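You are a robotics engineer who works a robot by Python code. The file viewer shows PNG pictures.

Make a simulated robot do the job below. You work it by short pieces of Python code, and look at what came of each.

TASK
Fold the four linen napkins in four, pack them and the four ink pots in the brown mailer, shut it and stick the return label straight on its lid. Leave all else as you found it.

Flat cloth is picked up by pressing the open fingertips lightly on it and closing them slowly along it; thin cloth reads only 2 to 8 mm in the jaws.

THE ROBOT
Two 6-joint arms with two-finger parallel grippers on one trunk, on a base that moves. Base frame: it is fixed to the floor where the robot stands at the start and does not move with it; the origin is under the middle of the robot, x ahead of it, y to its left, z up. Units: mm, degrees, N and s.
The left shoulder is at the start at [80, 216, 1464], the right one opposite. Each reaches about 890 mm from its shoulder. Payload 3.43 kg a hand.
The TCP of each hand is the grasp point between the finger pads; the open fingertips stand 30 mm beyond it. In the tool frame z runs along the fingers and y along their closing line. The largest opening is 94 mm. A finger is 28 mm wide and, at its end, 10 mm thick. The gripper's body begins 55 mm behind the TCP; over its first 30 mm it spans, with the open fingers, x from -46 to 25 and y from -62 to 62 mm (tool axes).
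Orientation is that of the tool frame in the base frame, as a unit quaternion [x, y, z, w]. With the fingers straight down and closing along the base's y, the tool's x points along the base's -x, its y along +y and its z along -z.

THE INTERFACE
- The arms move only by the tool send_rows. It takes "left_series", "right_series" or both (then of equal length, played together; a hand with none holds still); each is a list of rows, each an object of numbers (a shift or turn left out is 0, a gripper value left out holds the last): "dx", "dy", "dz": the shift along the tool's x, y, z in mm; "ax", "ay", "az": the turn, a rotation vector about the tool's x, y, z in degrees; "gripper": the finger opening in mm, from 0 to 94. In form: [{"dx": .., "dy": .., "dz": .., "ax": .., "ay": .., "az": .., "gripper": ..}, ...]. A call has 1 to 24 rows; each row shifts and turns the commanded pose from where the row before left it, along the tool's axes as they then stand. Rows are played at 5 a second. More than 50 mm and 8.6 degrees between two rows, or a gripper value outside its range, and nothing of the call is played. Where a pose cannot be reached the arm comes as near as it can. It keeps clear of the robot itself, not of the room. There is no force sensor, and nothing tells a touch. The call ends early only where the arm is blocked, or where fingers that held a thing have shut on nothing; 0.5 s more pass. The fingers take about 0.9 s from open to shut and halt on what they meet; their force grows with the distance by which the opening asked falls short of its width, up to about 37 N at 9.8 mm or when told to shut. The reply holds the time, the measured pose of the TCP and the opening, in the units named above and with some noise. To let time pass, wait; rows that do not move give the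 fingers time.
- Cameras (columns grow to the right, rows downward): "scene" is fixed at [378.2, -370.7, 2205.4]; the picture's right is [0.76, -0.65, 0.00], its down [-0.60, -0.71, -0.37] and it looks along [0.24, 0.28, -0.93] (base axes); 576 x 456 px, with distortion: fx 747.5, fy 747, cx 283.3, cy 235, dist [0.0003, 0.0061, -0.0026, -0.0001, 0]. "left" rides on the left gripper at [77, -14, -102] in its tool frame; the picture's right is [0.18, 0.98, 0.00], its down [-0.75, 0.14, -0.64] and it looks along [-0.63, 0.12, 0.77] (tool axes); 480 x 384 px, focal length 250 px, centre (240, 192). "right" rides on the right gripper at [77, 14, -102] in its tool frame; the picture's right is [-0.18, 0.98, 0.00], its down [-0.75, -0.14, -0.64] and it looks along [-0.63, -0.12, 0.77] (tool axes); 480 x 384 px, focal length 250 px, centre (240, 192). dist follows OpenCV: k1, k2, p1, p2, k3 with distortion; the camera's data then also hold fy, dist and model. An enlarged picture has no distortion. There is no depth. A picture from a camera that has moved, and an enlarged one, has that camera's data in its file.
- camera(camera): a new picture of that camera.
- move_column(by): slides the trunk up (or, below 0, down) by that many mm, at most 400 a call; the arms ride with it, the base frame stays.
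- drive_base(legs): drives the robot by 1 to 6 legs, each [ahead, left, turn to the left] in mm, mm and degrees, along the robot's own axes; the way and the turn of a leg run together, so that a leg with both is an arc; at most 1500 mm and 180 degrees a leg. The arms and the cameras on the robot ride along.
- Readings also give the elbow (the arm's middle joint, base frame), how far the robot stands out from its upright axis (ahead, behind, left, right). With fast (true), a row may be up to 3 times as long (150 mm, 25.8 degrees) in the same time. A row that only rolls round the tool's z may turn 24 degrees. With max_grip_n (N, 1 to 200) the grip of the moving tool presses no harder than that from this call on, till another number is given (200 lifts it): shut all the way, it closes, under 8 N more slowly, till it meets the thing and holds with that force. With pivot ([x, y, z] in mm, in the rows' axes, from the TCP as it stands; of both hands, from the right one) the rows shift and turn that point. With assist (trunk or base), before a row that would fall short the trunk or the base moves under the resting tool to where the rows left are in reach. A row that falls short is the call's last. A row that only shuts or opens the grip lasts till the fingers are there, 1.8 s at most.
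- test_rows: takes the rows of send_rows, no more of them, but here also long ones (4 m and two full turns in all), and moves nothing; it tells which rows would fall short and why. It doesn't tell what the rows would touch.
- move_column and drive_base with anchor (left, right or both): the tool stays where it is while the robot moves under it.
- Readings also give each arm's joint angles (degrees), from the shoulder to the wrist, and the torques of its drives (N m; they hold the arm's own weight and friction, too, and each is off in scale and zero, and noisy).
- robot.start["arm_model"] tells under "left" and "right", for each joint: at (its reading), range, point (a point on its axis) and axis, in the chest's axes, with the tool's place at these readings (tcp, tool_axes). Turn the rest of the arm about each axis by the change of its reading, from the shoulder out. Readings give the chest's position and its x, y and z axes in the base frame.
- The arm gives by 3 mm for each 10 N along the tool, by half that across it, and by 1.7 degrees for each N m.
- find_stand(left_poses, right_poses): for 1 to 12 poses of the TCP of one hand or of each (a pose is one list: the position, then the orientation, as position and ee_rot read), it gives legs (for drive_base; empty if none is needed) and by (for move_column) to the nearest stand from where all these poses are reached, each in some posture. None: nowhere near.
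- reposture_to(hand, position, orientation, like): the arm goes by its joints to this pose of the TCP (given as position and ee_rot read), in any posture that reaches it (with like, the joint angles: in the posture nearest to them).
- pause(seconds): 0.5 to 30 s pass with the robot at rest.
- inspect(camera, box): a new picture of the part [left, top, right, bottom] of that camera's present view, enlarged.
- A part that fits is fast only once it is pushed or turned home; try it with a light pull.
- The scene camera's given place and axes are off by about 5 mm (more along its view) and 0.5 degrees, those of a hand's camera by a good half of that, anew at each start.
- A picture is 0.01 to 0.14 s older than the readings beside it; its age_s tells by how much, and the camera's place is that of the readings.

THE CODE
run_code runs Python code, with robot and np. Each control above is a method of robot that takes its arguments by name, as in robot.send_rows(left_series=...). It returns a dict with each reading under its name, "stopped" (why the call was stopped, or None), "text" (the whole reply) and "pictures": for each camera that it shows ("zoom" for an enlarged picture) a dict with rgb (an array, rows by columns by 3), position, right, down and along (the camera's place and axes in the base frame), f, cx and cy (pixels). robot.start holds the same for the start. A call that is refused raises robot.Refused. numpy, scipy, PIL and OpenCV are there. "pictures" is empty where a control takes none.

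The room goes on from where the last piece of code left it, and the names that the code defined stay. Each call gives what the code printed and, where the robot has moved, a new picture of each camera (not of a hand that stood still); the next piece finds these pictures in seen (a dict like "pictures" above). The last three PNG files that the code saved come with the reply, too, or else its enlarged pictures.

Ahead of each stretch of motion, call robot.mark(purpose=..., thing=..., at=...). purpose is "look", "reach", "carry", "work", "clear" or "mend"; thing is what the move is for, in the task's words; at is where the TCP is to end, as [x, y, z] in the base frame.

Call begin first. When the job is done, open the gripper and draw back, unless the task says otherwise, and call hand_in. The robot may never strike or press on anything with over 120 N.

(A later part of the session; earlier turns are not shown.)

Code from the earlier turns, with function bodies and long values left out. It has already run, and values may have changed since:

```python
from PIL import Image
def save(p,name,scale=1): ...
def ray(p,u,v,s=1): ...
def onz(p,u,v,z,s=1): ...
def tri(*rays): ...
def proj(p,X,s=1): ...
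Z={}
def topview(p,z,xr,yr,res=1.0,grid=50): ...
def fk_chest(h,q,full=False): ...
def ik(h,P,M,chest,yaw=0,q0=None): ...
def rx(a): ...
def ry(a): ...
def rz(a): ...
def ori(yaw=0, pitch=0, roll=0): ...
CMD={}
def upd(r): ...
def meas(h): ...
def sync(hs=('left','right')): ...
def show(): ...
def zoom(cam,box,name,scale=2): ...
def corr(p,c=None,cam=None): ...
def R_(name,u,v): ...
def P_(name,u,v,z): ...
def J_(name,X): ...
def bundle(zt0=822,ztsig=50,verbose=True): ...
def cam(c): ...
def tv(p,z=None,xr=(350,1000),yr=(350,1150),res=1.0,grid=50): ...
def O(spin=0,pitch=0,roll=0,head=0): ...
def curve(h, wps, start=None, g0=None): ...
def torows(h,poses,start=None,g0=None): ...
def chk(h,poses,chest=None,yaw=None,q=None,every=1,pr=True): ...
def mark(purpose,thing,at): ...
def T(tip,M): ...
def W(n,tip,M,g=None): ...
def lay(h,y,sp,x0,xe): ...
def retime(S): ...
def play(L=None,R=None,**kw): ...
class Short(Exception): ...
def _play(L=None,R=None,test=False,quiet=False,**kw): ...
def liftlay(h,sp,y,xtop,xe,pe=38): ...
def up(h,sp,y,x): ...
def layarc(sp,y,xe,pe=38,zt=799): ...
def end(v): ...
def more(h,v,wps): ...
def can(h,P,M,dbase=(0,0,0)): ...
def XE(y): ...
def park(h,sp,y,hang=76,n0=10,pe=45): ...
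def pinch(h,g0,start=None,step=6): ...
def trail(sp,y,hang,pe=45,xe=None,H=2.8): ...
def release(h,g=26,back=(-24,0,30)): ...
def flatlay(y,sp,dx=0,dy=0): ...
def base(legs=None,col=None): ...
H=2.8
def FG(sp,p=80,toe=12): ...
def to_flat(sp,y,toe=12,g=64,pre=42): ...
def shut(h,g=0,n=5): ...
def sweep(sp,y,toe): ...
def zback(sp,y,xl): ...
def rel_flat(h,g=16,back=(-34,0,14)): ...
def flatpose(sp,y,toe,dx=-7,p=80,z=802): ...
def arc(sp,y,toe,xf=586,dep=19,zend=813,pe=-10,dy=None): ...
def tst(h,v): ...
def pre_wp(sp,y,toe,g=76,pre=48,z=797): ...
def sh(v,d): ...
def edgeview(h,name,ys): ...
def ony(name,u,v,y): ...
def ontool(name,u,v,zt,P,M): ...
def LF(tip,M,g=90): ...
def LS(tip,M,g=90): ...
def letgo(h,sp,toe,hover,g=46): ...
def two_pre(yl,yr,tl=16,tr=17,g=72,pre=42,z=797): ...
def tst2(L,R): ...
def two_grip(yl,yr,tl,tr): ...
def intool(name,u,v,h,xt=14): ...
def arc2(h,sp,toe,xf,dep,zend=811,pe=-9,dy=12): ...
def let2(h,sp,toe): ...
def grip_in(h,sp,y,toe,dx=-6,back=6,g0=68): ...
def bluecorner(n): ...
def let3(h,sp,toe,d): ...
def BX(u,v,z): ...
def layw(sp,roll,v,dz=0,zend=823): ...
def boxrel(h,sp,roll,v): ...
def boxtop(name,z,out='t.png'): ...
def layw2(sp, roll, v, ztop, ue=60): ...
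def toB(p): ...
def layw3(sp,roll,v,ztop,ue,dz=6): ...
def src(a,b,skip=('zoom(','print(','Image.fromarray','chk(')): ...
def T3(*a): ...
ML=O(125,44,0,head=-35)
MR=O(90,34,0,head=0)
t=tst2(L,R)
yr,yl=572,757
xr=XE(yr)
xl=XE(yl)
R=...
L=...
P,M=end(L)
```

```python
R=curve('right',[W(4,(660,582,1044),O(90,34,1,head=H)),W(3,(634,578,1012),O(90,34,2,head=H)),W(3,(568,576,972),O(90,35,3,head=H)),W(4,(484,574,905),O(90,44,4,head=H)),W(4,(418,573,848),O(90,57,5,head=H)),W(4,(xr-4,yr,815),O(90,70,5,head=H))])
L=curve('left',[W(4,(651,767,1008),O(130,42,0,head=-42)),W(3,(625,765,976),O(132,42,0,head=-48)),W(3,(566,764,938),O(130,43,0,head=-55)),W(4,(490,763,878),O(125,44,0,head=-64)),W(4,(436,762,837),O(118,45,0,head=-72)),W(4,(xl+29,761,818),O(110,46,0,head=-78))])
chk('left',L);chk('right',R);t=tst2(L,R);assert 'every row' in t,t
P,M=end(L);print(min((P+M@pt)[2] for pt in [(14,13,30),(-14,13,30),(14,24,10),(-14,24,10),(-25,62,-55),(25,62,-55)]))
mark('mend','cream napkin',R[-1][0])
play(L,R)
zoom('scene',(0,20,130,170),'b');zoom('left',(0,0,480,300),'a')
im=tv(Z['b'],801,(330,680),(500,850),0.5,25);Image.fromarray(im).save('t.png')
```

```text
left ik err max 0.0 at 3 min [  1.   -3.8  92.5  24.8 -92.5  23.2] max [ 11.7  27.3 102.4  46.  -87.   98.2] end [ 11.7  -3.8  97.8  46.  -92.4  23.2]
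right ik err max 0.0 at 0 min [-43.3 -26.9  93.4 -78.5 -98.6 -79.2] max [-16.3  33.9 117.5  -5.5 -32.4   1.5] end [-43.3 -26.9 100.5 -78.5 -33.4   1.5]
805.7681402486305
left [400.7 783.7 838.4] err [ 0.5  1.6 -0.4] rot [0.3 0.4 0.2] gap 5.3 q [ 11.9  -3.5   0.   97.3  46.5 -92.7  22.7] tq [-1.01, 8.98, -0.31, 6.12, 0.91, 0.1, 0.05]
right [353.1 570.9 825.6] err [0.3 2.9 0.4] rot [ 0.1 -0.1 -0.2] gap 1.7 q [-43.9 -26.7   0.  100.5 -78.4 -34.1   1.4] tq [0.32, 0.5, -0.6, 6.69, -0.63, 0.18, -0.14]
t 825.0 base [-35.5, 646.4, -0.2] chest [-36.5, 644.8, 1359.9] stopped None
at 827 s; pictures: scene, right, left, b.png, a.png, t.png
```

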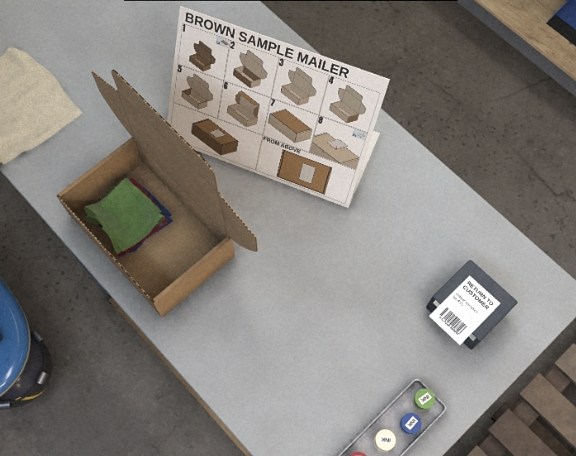

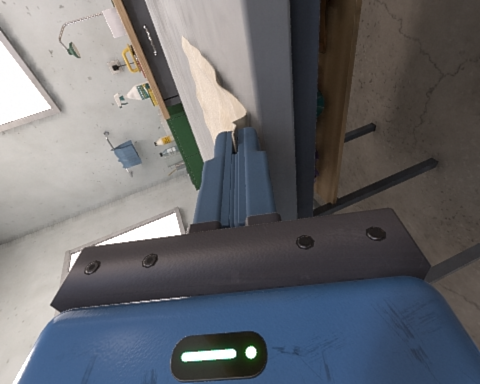

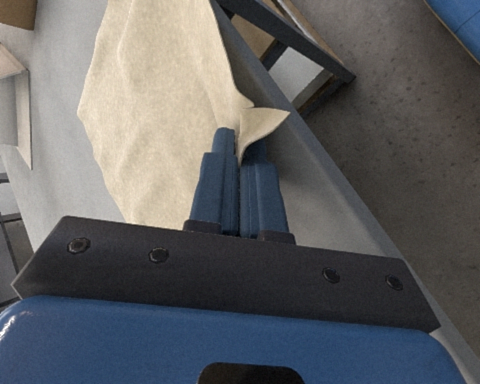

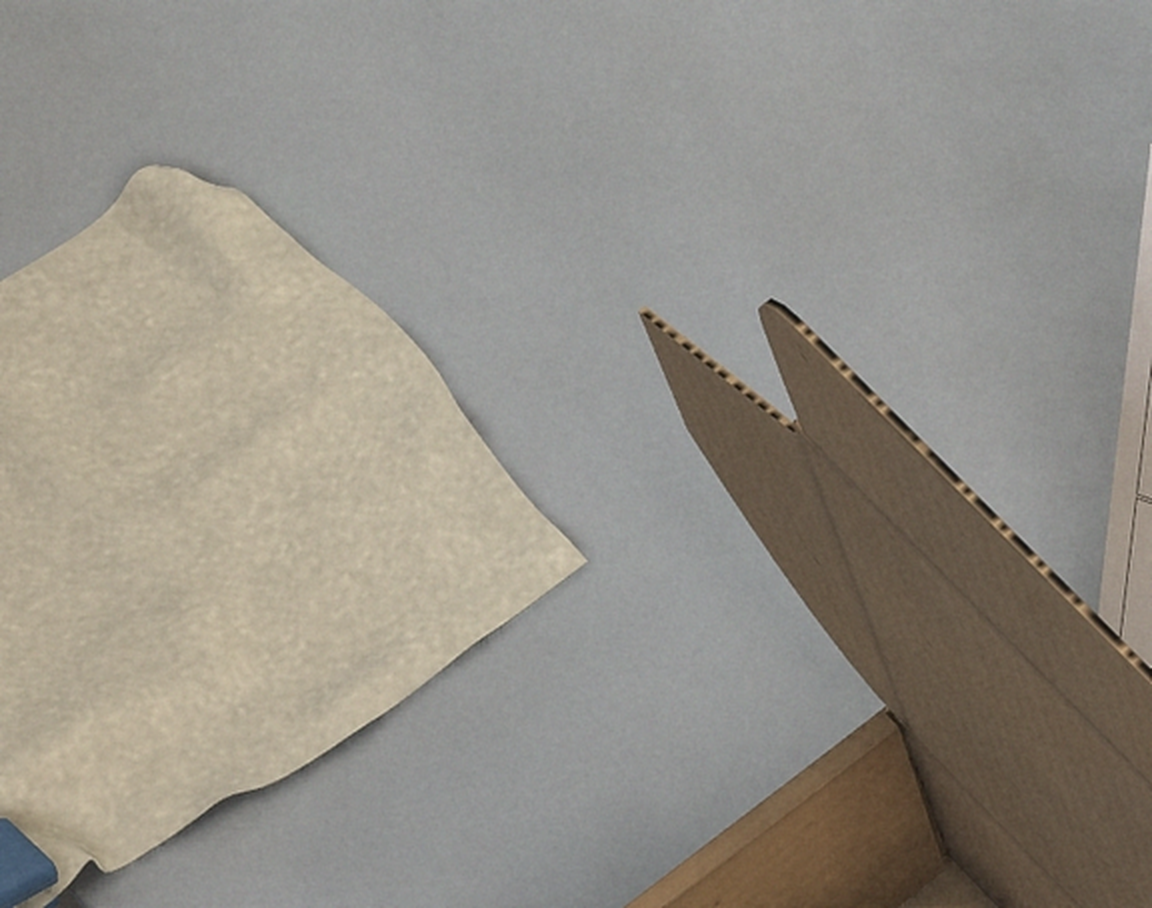

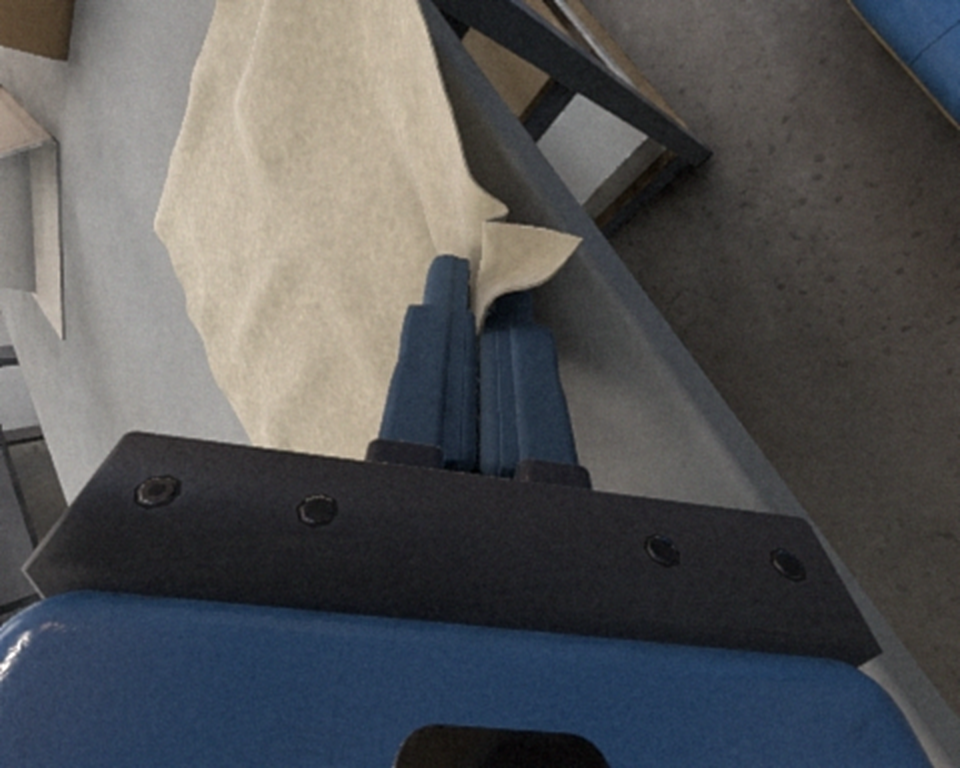

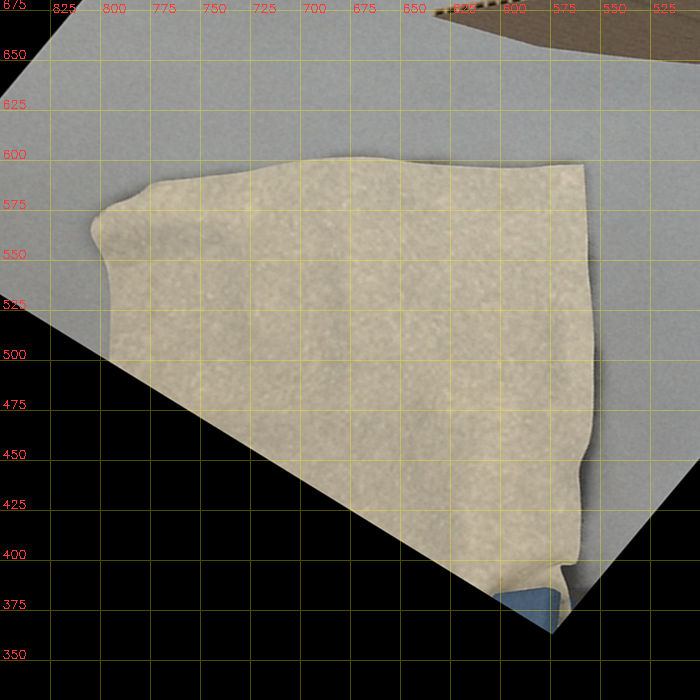

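```python
P,M=CMD['left']
up=-M[:,1]*np.sign(-M[2,1]);up=M[:,1]*np.sign(M[2,1])
v=[(P+up*3,M,12.),(P+up*6,M,18.),(P+up*7,M,18.),(P+up*7.3,M,18.)]
v=more('left',v,[(4,P+up*7+np.array([-4,40,14]),M,18)])
v1=more('left',v,[W(8,(410,815,880),O(45,38,0,head=-48),40),W(9,(385,800,880),O(-30,34,0,head=-16),56)])
v2=more('left',v1,[W(7,(XE(778)-36,780,846),O(-86,54,0,head=H),66),W(4,(XE(778)-44,778,799),FG(-90,77,0),72)])
Q,E=chk('left',v2);t=tst('left',v2);print(t);assert 'every row' in t
mark('mend','cream napkin',v2[-1][0])
play(L=v1)
zoom('left',(0,0,480,384),'a');zoom('scene',(0,30,60,90),'b')
```

```text
left ik err max 0.0 at 34 min [-58.  -35.4  93.7 -91.1 -99.  -40. ] max [ 17.7  -2.5 130.9  46.5 -50.   24.4] end [-58.  -31.   93.7 -91.1 -58.5  24.3]
every row is in reach
left [368.5 805.7 905.4] err [-0.4  1.1  0.5] rot [-0.5 -0.1  0. ] gap 54.2 q [ -6.3 -21.4   0.  129.9   5.4 -74.6 -39.5] tq [-0.47, 3.66, -0.31, 6.33, 0.25, 0.72, 0.06]
right [353.2 570.8 826. ] err [0.4 2.8 0.8] rot [ 0.1 -0.1 -0.2] gap 1.7 q [-43.8 -26.7   0.  100.5 -78.2 -34.    1.2] tq [-0.24, 0.09, -0.64, 6.44, -0.67, 0.08, -0.11]
t 838.3 base [-35.5, 646.4, -0.2] chest [-36.9, 644.8, 1359.9] stopped None
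at 838 s; pictures: scene, left, a.png, b.png
```

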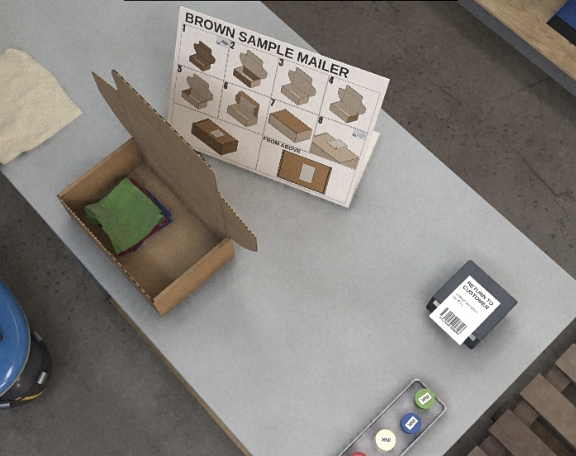

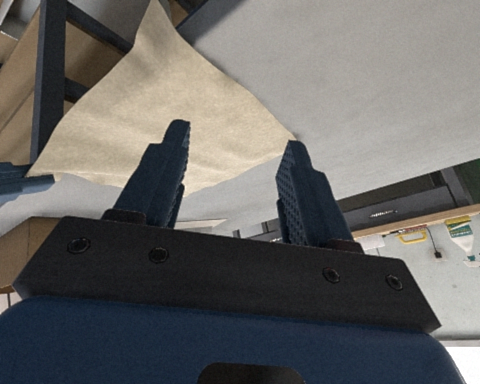

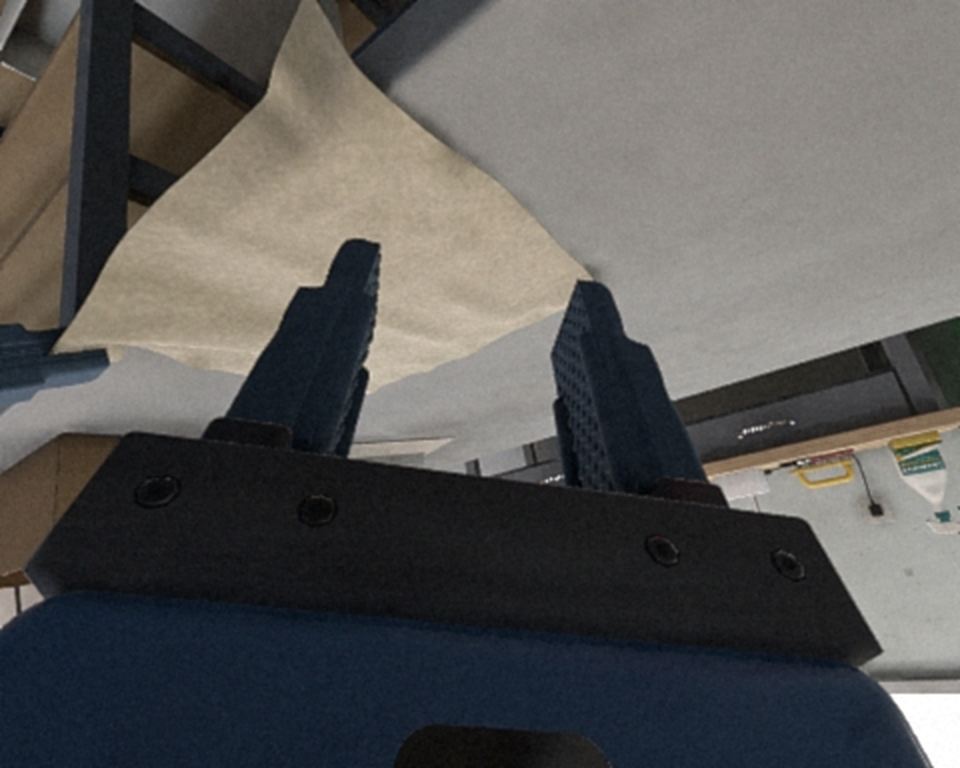

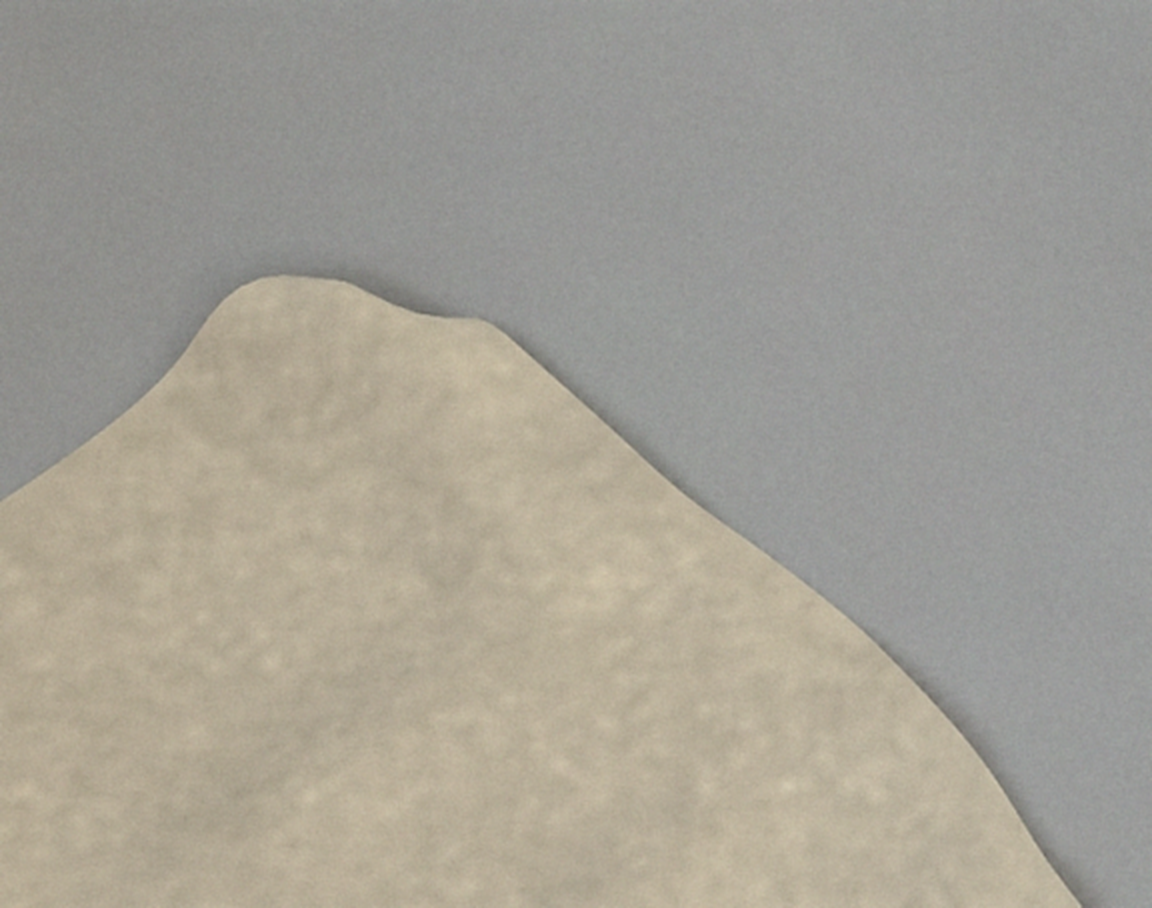

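```python
print(P_('a',355,65,800),P_('a',470,160,801),P_('a',590,278,801))
yL=float(np.round(P_('a',355,65,800)[1]-24));print(yL)
v=curve('left',[W(7,(XE(yL)-36,yL+2,848),O(-86,54,0,head=H),66),W(4,(XE(yL)-48,yL,797),FG(-90,77,0),74)])
t=tst('left',v);assert 'every row' in t,t
play(L=v)
edgeview('left','a',[yL-30,yL,yL+24])
```

```text
[360.6 789.8 800. ] [419.1 794.9 801. ] [560.8 795.9 801. ]
766.0
left [298.6 765.5 803.5] err [ 0.5  0.9 -0.2] rot [ 0.  -0.1 -0.1] gap 74.3 q [-62.  -29.8   0.   92.8 -89.3 -61.7  24. ] tq [-1.34, -0.55, -0.22, 4.32, -1.06, -0.58, -0.02]
right [353.4 570.2 825.9] err [0.6 2.2 0.7] rot [ 0.1 -0.1 -0.2] gap 1.7 q [-43.7 -26.8   0.  100.6 -78.2 -33.9   1.2] tq [0.02, 0.39, -0.76, 6.15, -0.76, 0.2, -0.06]
t 841.0 base [-35.5, 646.4, -0.2] chest [-36.2, 644.7, 1360.0] stopped None
at 841 s; pictures: scene, left, a.png
```

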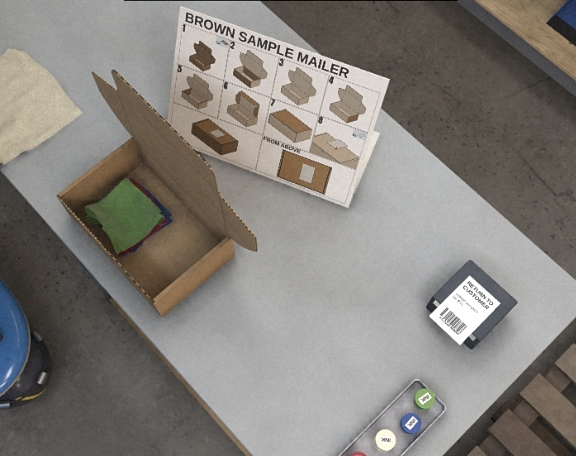

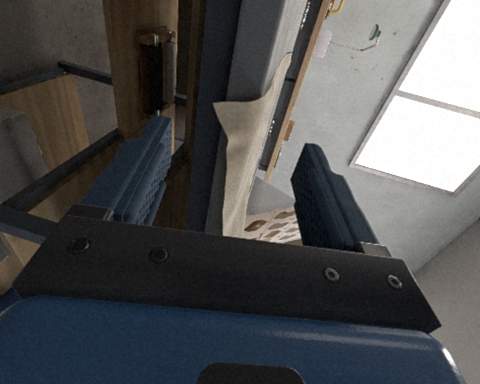

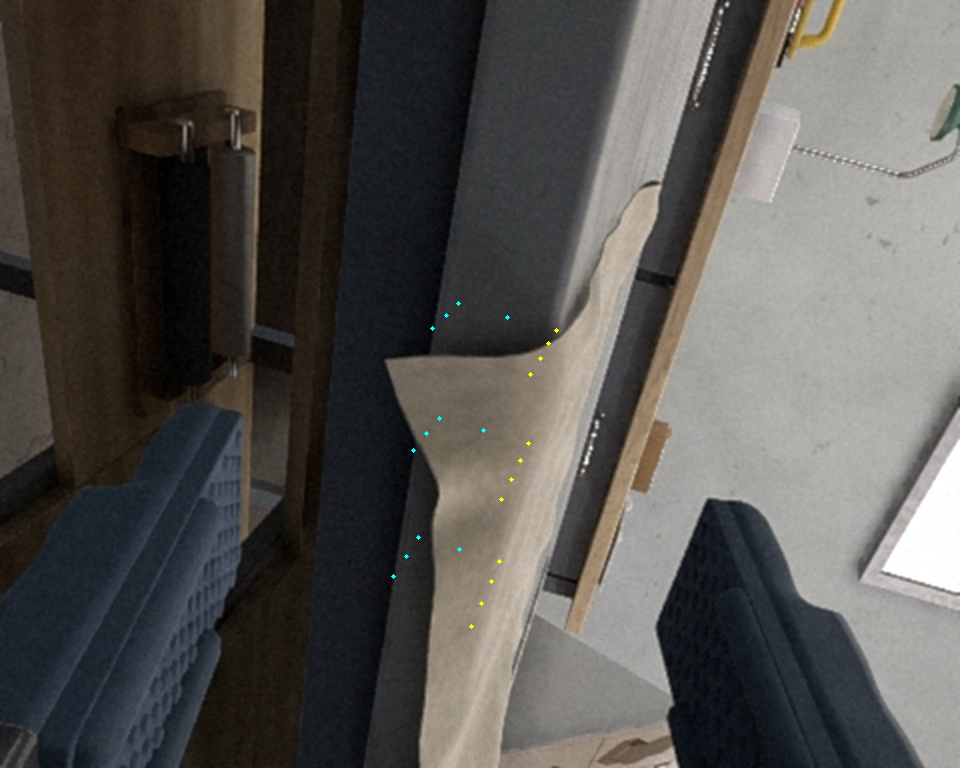

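```python
v=grip_in('left',-90,767,0,dx=-7,back=11,g0=74)
t=tst('left',v);assert 'every row' in t,t
mark('mend','cream napkin',v[-1][0])
play(L=v)
zoom('left',(180,40,320,190),'a');zoom('right',(170,60,310,190),'c')
```

```text
left [327.6 767.  805.9] err [-0.1  1.4 -0.3] rot [-0.  -0.2 -0.2] gap 1.7 q [-51.2 -27.2   0.   89.8 -98.2 -53.5  27.1] tq [-0.24, 0.98, -0.58, 4.78, -0.88, -0.48, -0.09]
right [353.2 570.2 825.9] err [0.4 2.2 0.7] rot [ 0.1 -0.1 -0.2] gap 1.7 q [-43.7 -26.8   0.  100.6 -78.2 -33.9   1.2] tq [-0.13, 0.09, -0.74, 6.44, -0.68, 0.12, -0.1]
t 844.7 base [-35.5, 646.4, -0.2] chest [-36.5, 644.8, 1359.9] stopped None
at 845 s; pictures: scene, left, a.png, c.png
```

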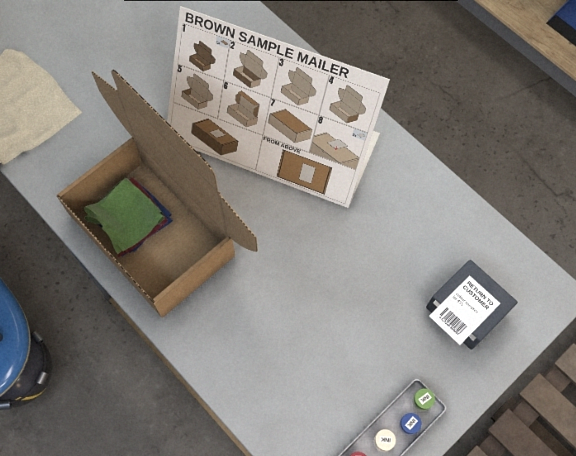

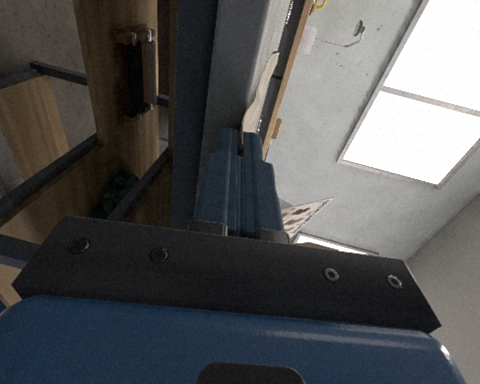

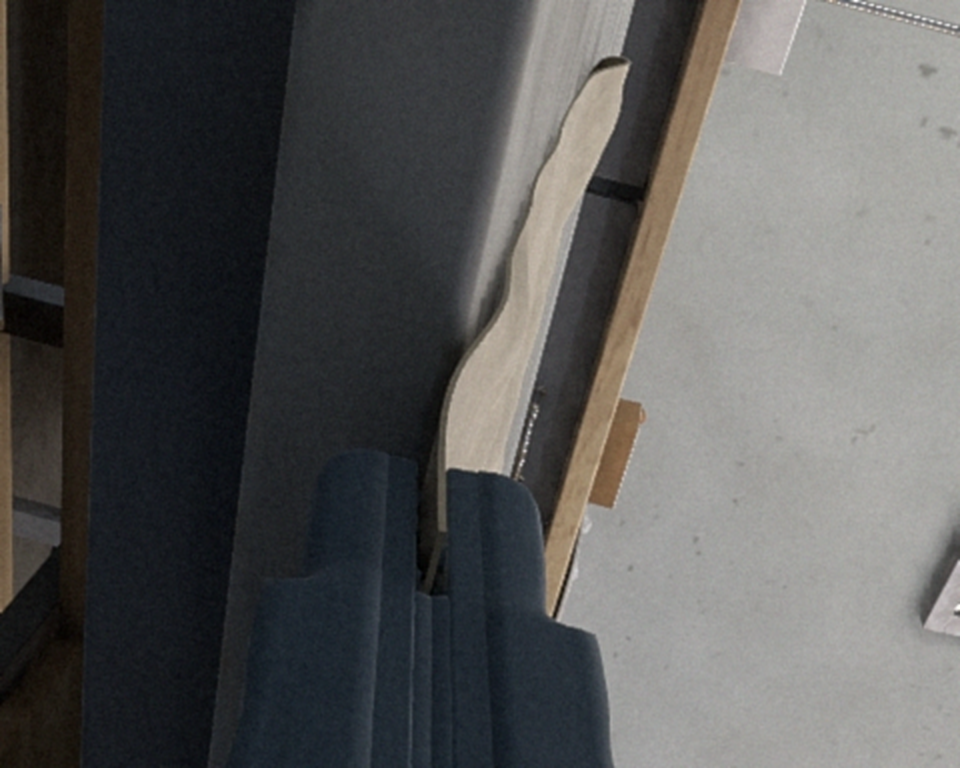

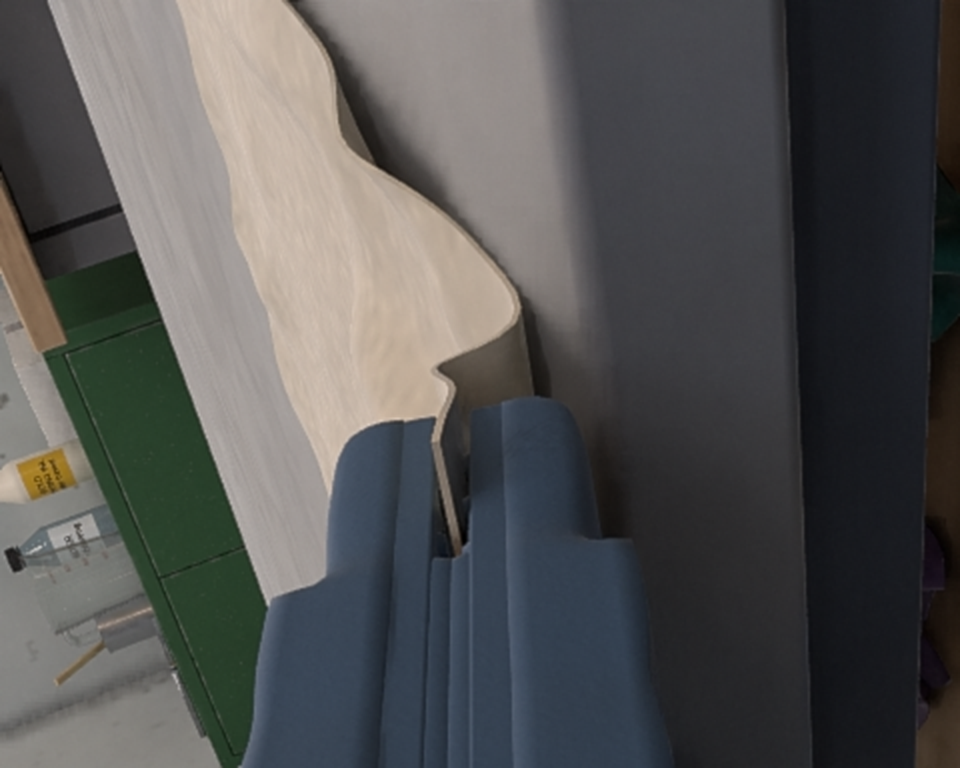

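```python
L=curve('left',[W(6,(314,768,818),FG(-90,69,0))]);R=curve('right',[W(6,(324,566,818),FG(90,66,3))])
chk('left',L);chk('right',R);t=tst2(L,R);assert 'every row' in t,t
mark('mend','cream napkin',R[-1][0])
play(L,R)
zoom('scene',(0,40,110,170),'b')
im=tv(Z['b'],801,(330,680),(500,850),0.5,25);Image.fromarray(im).save('t.png')
zoom('left',(200,20,340,160),'a')
```

```text
left ik err max 0.0 at 2 min [-63.5 -34.3  92.6 -93.5 -62.1  10.9] max [-53.6 -28.5 105.4 -75.7 -55.   23.4] end [-63.5 -34.3 105.4 -75.7 -62.1  10.9]
right ik err max 0.0 at 0 min [-59.4 -32.4 101.7 -77.1 -50.4   1. ] max [-45.5 -27.9 106.9 -71.5 -35.8   2.1] end [-59.4 -32.4 106.9 -71.5 -50.4   2.1]
Traceback (most recent call last):
  File "code222", line 2, in <module>
    chk('left',L);chk('right',R);t=tst2(L,R);assert 'every row' in t,t
                                                    ^^^^^^^^^^^^^^^^
AssertionError: left hand would fall short: row 6 (row 6: the arm would meet the robot's body; short by 4.0 mm and 1.0 degrees; no clear posture reaches the last pose from here; it does with the base -71.0 mm ahead and 71.0 to the left; it does with the tool turned by [-1.0, 15.0, 0.0] degrees about the base axes; with assist the robot looks for a place from which the rows are in reach)
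at 845 s; pictures: scene
```

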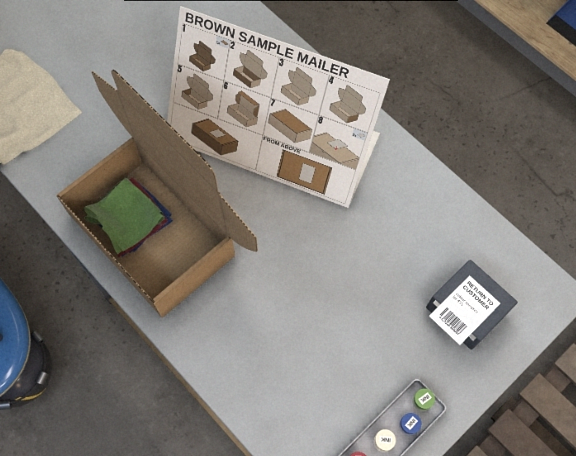

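```python
L=curve('left',[W(7,(314,768,820),FG(-90,58,4))]);R=curve('right',[W(7,(324,566,820),FG(90,58,4))])
t=tst2(L,R);assert 'every row' in t,t
mark('mend','cream napkin',R[-1][0])
play(L,R)
zoom('scene',(0,40,110,170),'b')
im=tv(Z['b'],801,(330,680),(500,850),0.5,25);Image.fromarray(im).save('t.png')
zoom('left',(200,20,360,180),'a')
```

```text
left [288.6 769.7 836.2] err [0.1 0.8 0.3] rot [ 0.1 -0.  -0.1] gap 1.7 q [-49.8 -37.5   0.  114.9 -57.9 -47.9 -10.1] tq [0.19, -1.63, -0.48, 6.32, -0.62, 0.18, 0.01]
right [298.6 565.  836.4] err [-0.2  2.3  0.5] rot [ 0.2  0.1 -0.2] gap 1.7 q [-53.9 -33.    0.  113.  -55.9 -48.  -14.2] tq [-0.46, -1.09, -0.67, 6.21, -0.83, 0.31, -0.04]
t 846.6 base [-35.5, 646.4, -0.2] chest [-36.9, 644.8, 1359.9] stopped None
at 847 s; pictures: scene, right, left, b.png, t.png, a.png
```

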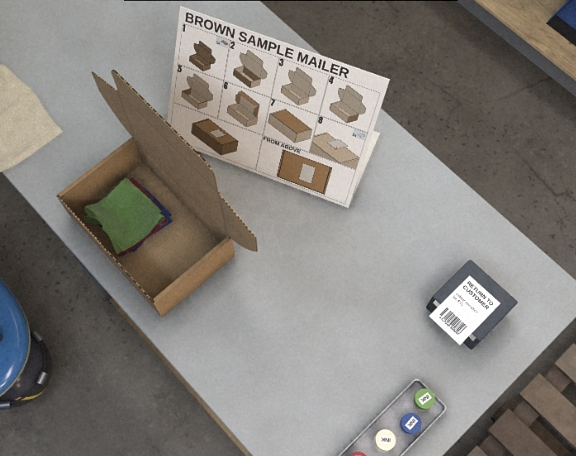

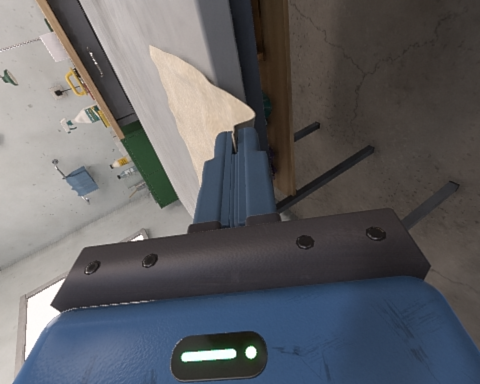

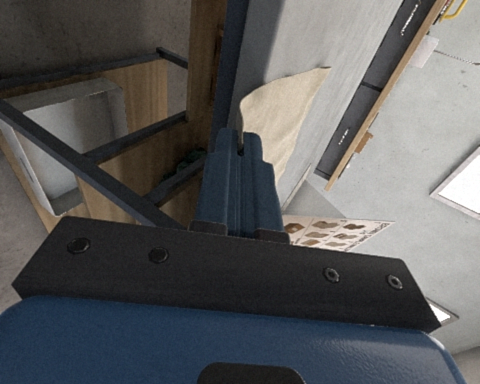

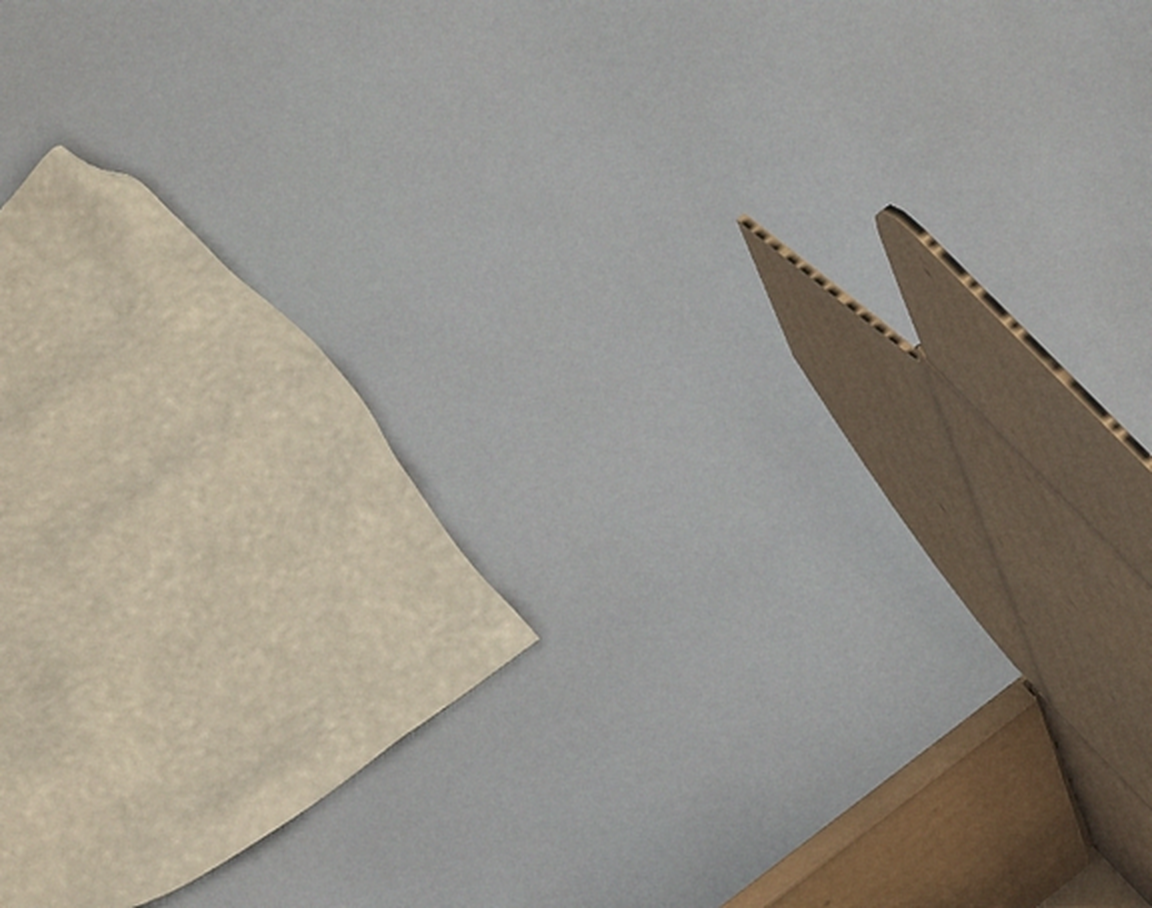

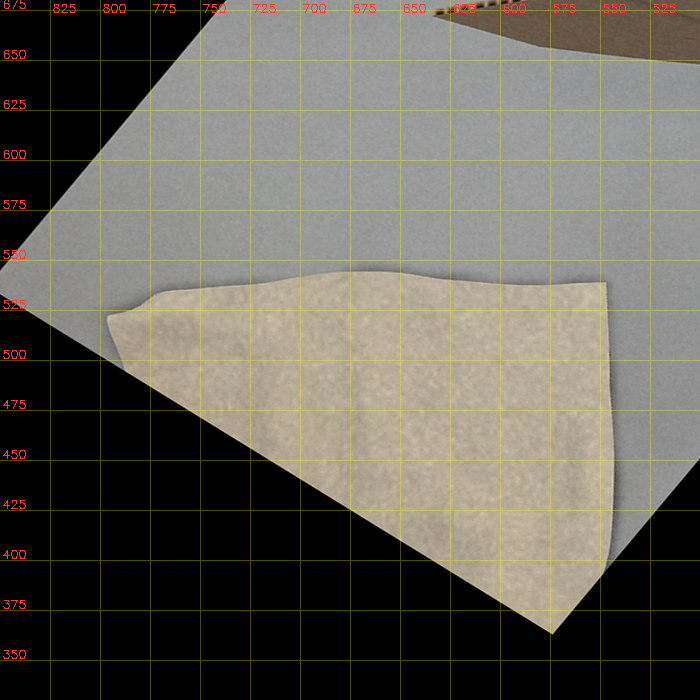

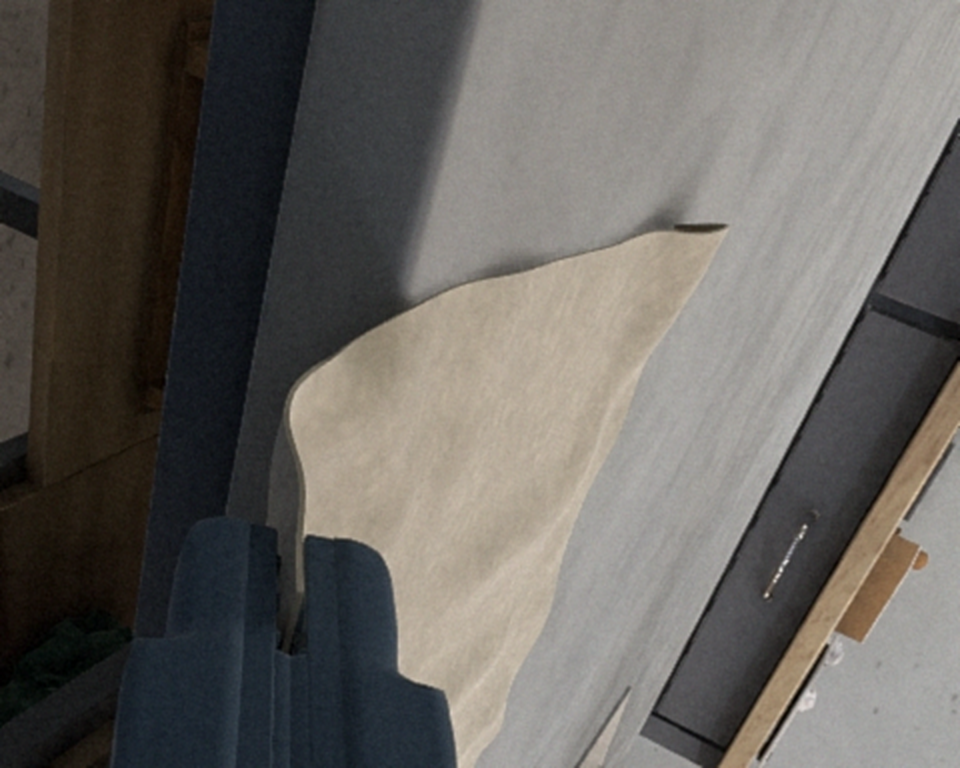

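```python
def both(pts,yl,yr,dxr=9):
    L=curve('left',[W(n,(x,yl+dy,z),O(-90,p,-r,head=H)) for n,x,z,p,r,dy in pts]);R=curve('right',[W(n,(x+dxr,yr+dy,z),O(90,p,r,head=H)) for n,x,z,p,r,dy in pts]);return L,R
L,R=both([(4,385,900,48,4,3),(4,480,1000,38,3,8),(5,600,1062,34,2,14),(3,640,1064,34,2,16)],768,566)
chk('left',L);chk('right',R);t=tst2(L,R);assert 'every row' in t,t
mark('mend','cream napkin',R[-1][0])
play(L,R)
upd(robot.pause(seconds=0.8))
zoom('left',(60,40,300,230),'a');zoom('right',(200,40,440,230),'c')
```

```text
left ik err max 0.0 at 12 min [ -42.4  -36.4  103.2  -47.9 -103.7  -80.9] max [ -8.9  30.4 133.9  -4.7 -46.3 -24. ] end [ -8.9  30.4 103.2  -4.7 -99.8 -80.9]
right ik err max 0.0 at 0 min [ -47.   -32.    97.2  -45.4 -101.5  -79.6] max [-16.4  33.6 130.1  -5.5 -46.9 -27.8] end [-16.4  33.6  97.2  -5.5 -97.2 -79.6]
left [ 623.5  785.7 1089. ] err [0.3 1.5 0.1] rot [-0.1 -0.2  0.1] gap 1.7 q [ -8.9  30.3   0.  103.5  -4.4 -99.8 -81.1] tq [-0.33, 18.56, -0.58, 4.83, -0.01, 0.63, -0.01]
right [ 631.9  583.4 1089.7] err [-0.4  3.3  0.8] rot [ 0.5 -0.  -0.3] gap 1.7 q [-16.7  33.3   0.   97.9  -5.9 -97.1 -79.6] tq [0.11, 17.35, -0.64, 5.37, -0.07, 0.83, -0.11]
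t 850.3 base [-35.5, 646.4, -0.2] chest [-35.9, 644.9, 1359.9] stopped None
at 852 s; pictures: scene, right, left, a.png, c.png
```

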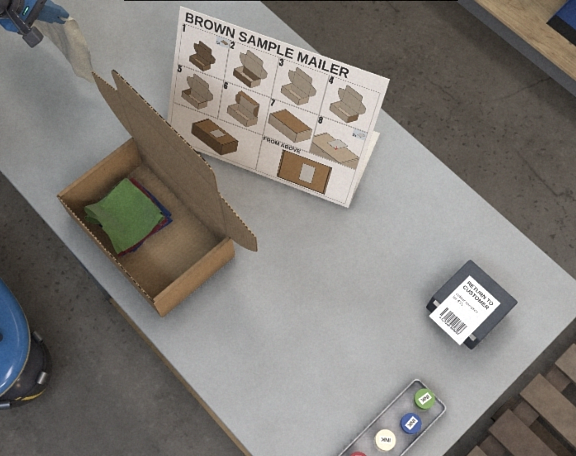

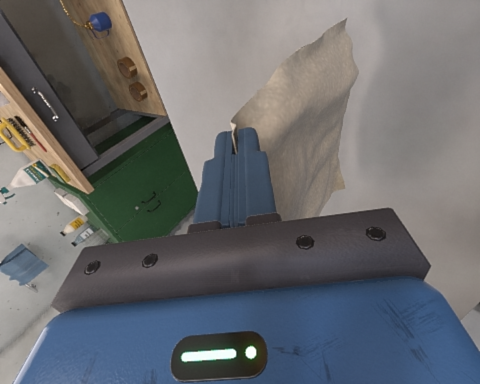

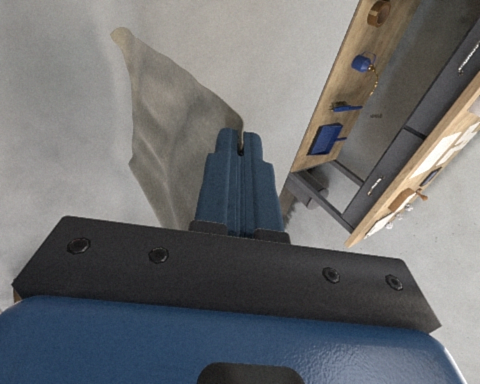

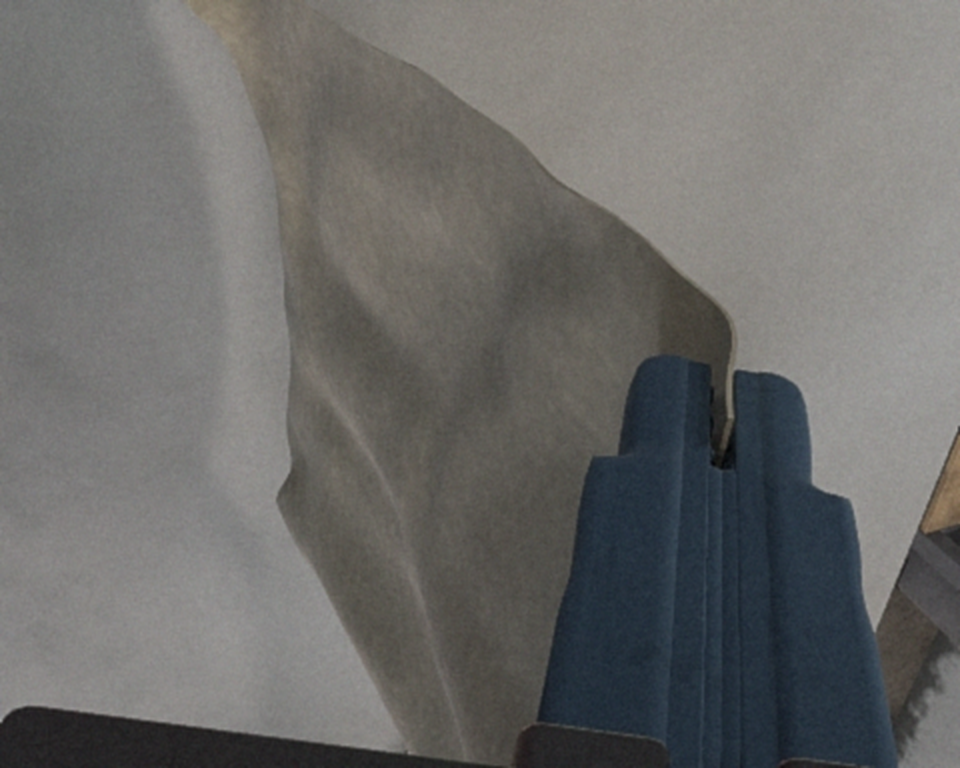

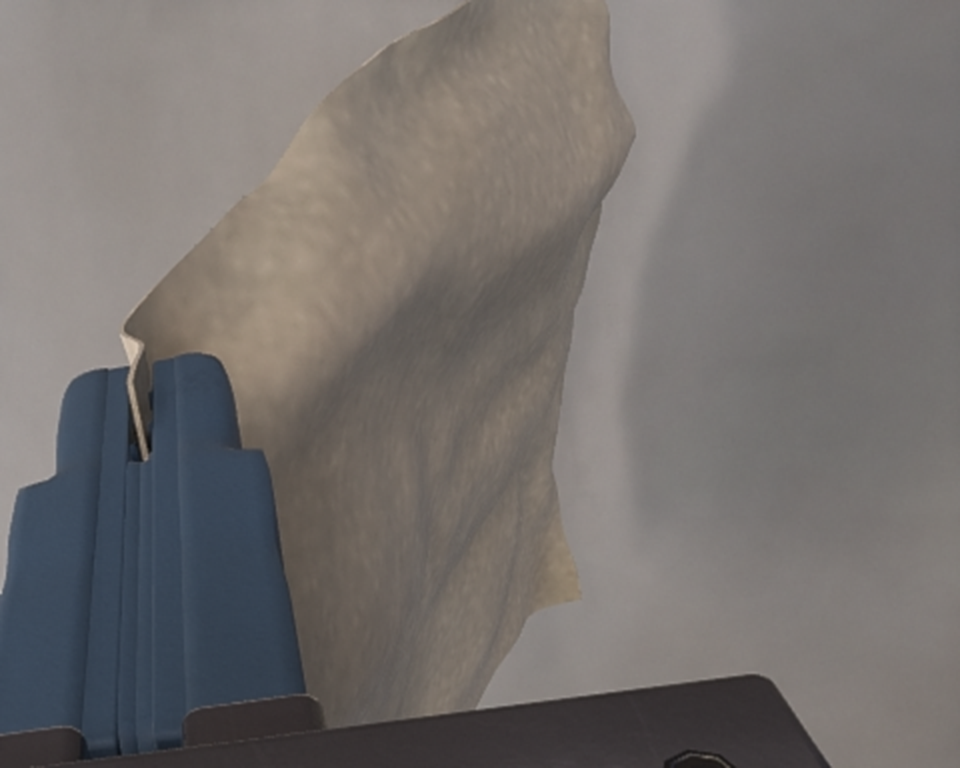

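```python
zoom('left',(80,10,180,90),'a');zoom('right',(290,150,380,220),'c');zoom('scene',(20,0,120,100),'b')
```

```text
at 852 s; pictures: a.png, c.png, b.png
```

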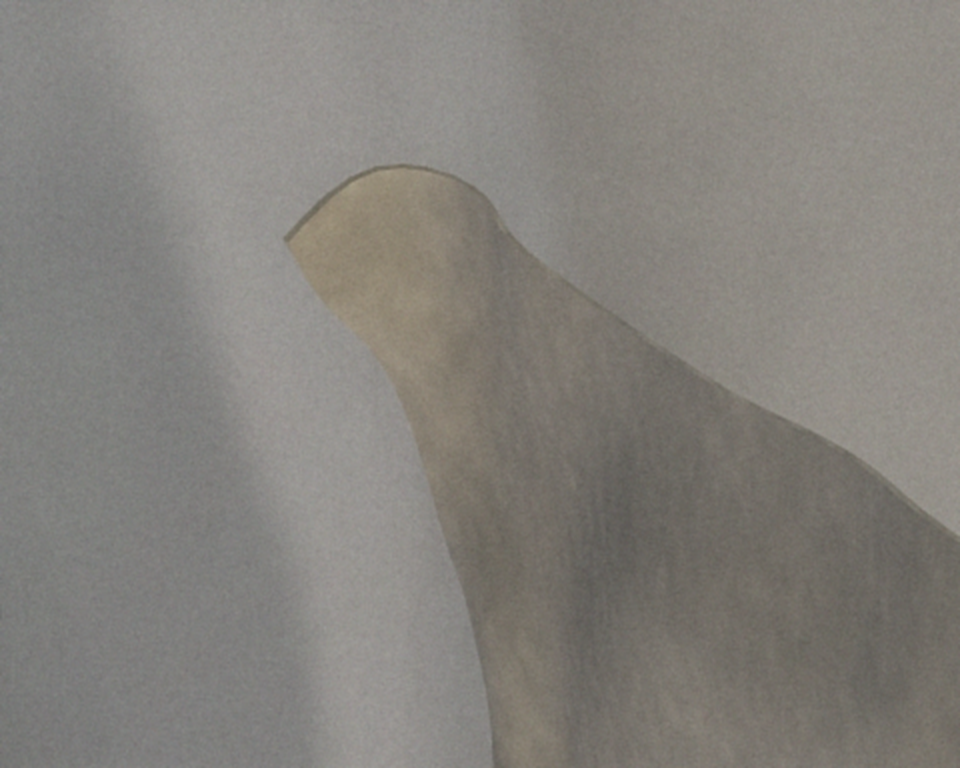

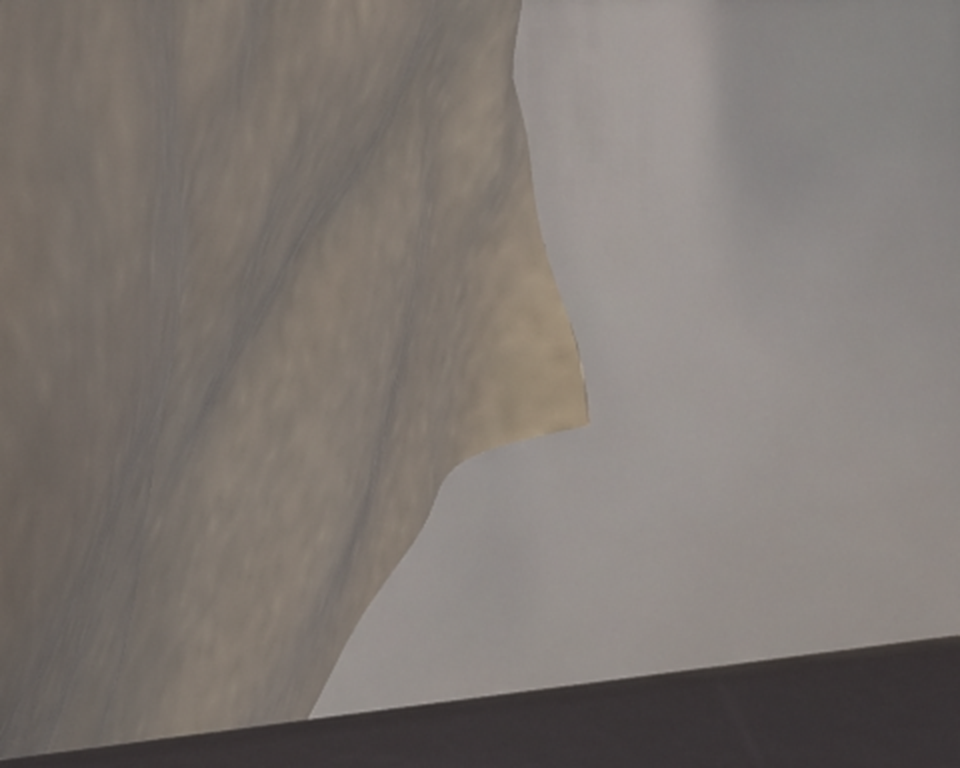

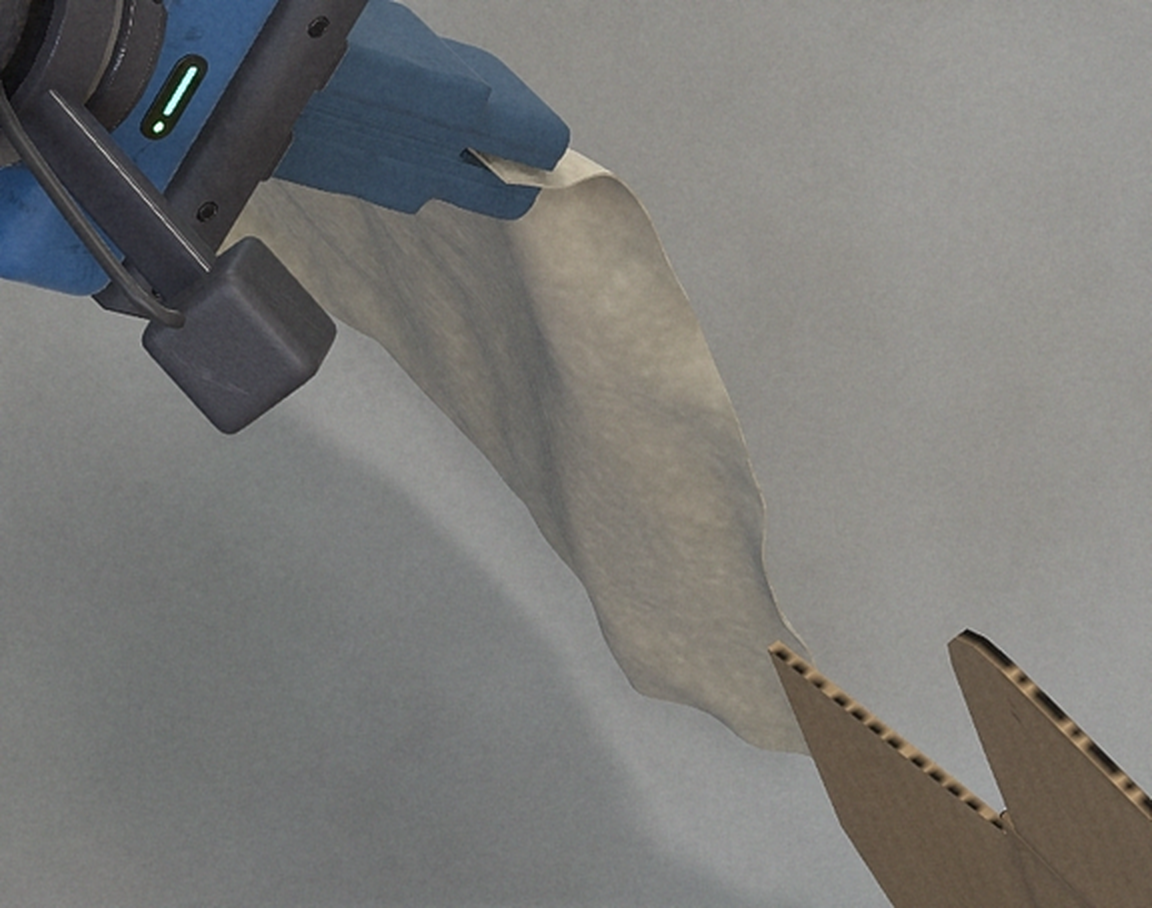

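```python
L,R=both([(7,440,1062,47,3,6),(3,402,1056,50,3,4),(3,428,1026,46,3,5),(4,500,984,34,3,8),(4,572,925,22,3,12),(4,622,870,16,3,14)],768,565,dxr=10)
chk('left',L);chk('right',R);t=tst2(L,R);assert 'every row' in t,t
mark('work','cream napkin',R[-1][0])
play(L,R)
zoom('left',(0,0,300,240),'a');zoom('right',(180,0,480,240),'c');zoom('scene',(0,40,110,170),'b')
```

```text
left ik err max 17.1 at 9 min [ -27.   -11.8   76.4  -21.4 -102.9  -80.5] max [ -7.5  27.4 147.    0.1 -87.6 -69.3] end [ -7.5  27.4  76.4   0.1 -87.6 -79.9]
right ik err max 0.0 at 8 min [ -32.2   -8.4   68.9  -19.1 -101.2  -79.2] max [-14.6  31.9 146.2  -0.2 -84.6 -70.8] end [-14.6  31.9  68.9  -0.2 -84.6 -78.9]
Traceback (most recent call last):
  File "code226", line 2, in <module>
    chk('left',L);chk('right',R);t=tst2(L,R);assert 'every row' in t,t
                                                    ^^^^^^^^^^^^^^^^
AssertionError: left hand would fall short: row 5, 6 (row 5: joint 3 at its end (1 is at the shoulder); short by 24.0 mm and 1.0 degrees; another posture of the arm reaches the last pose; with assist the robot looks for a place from which the rows are in reach)
at 852 s; pictures: scene
```

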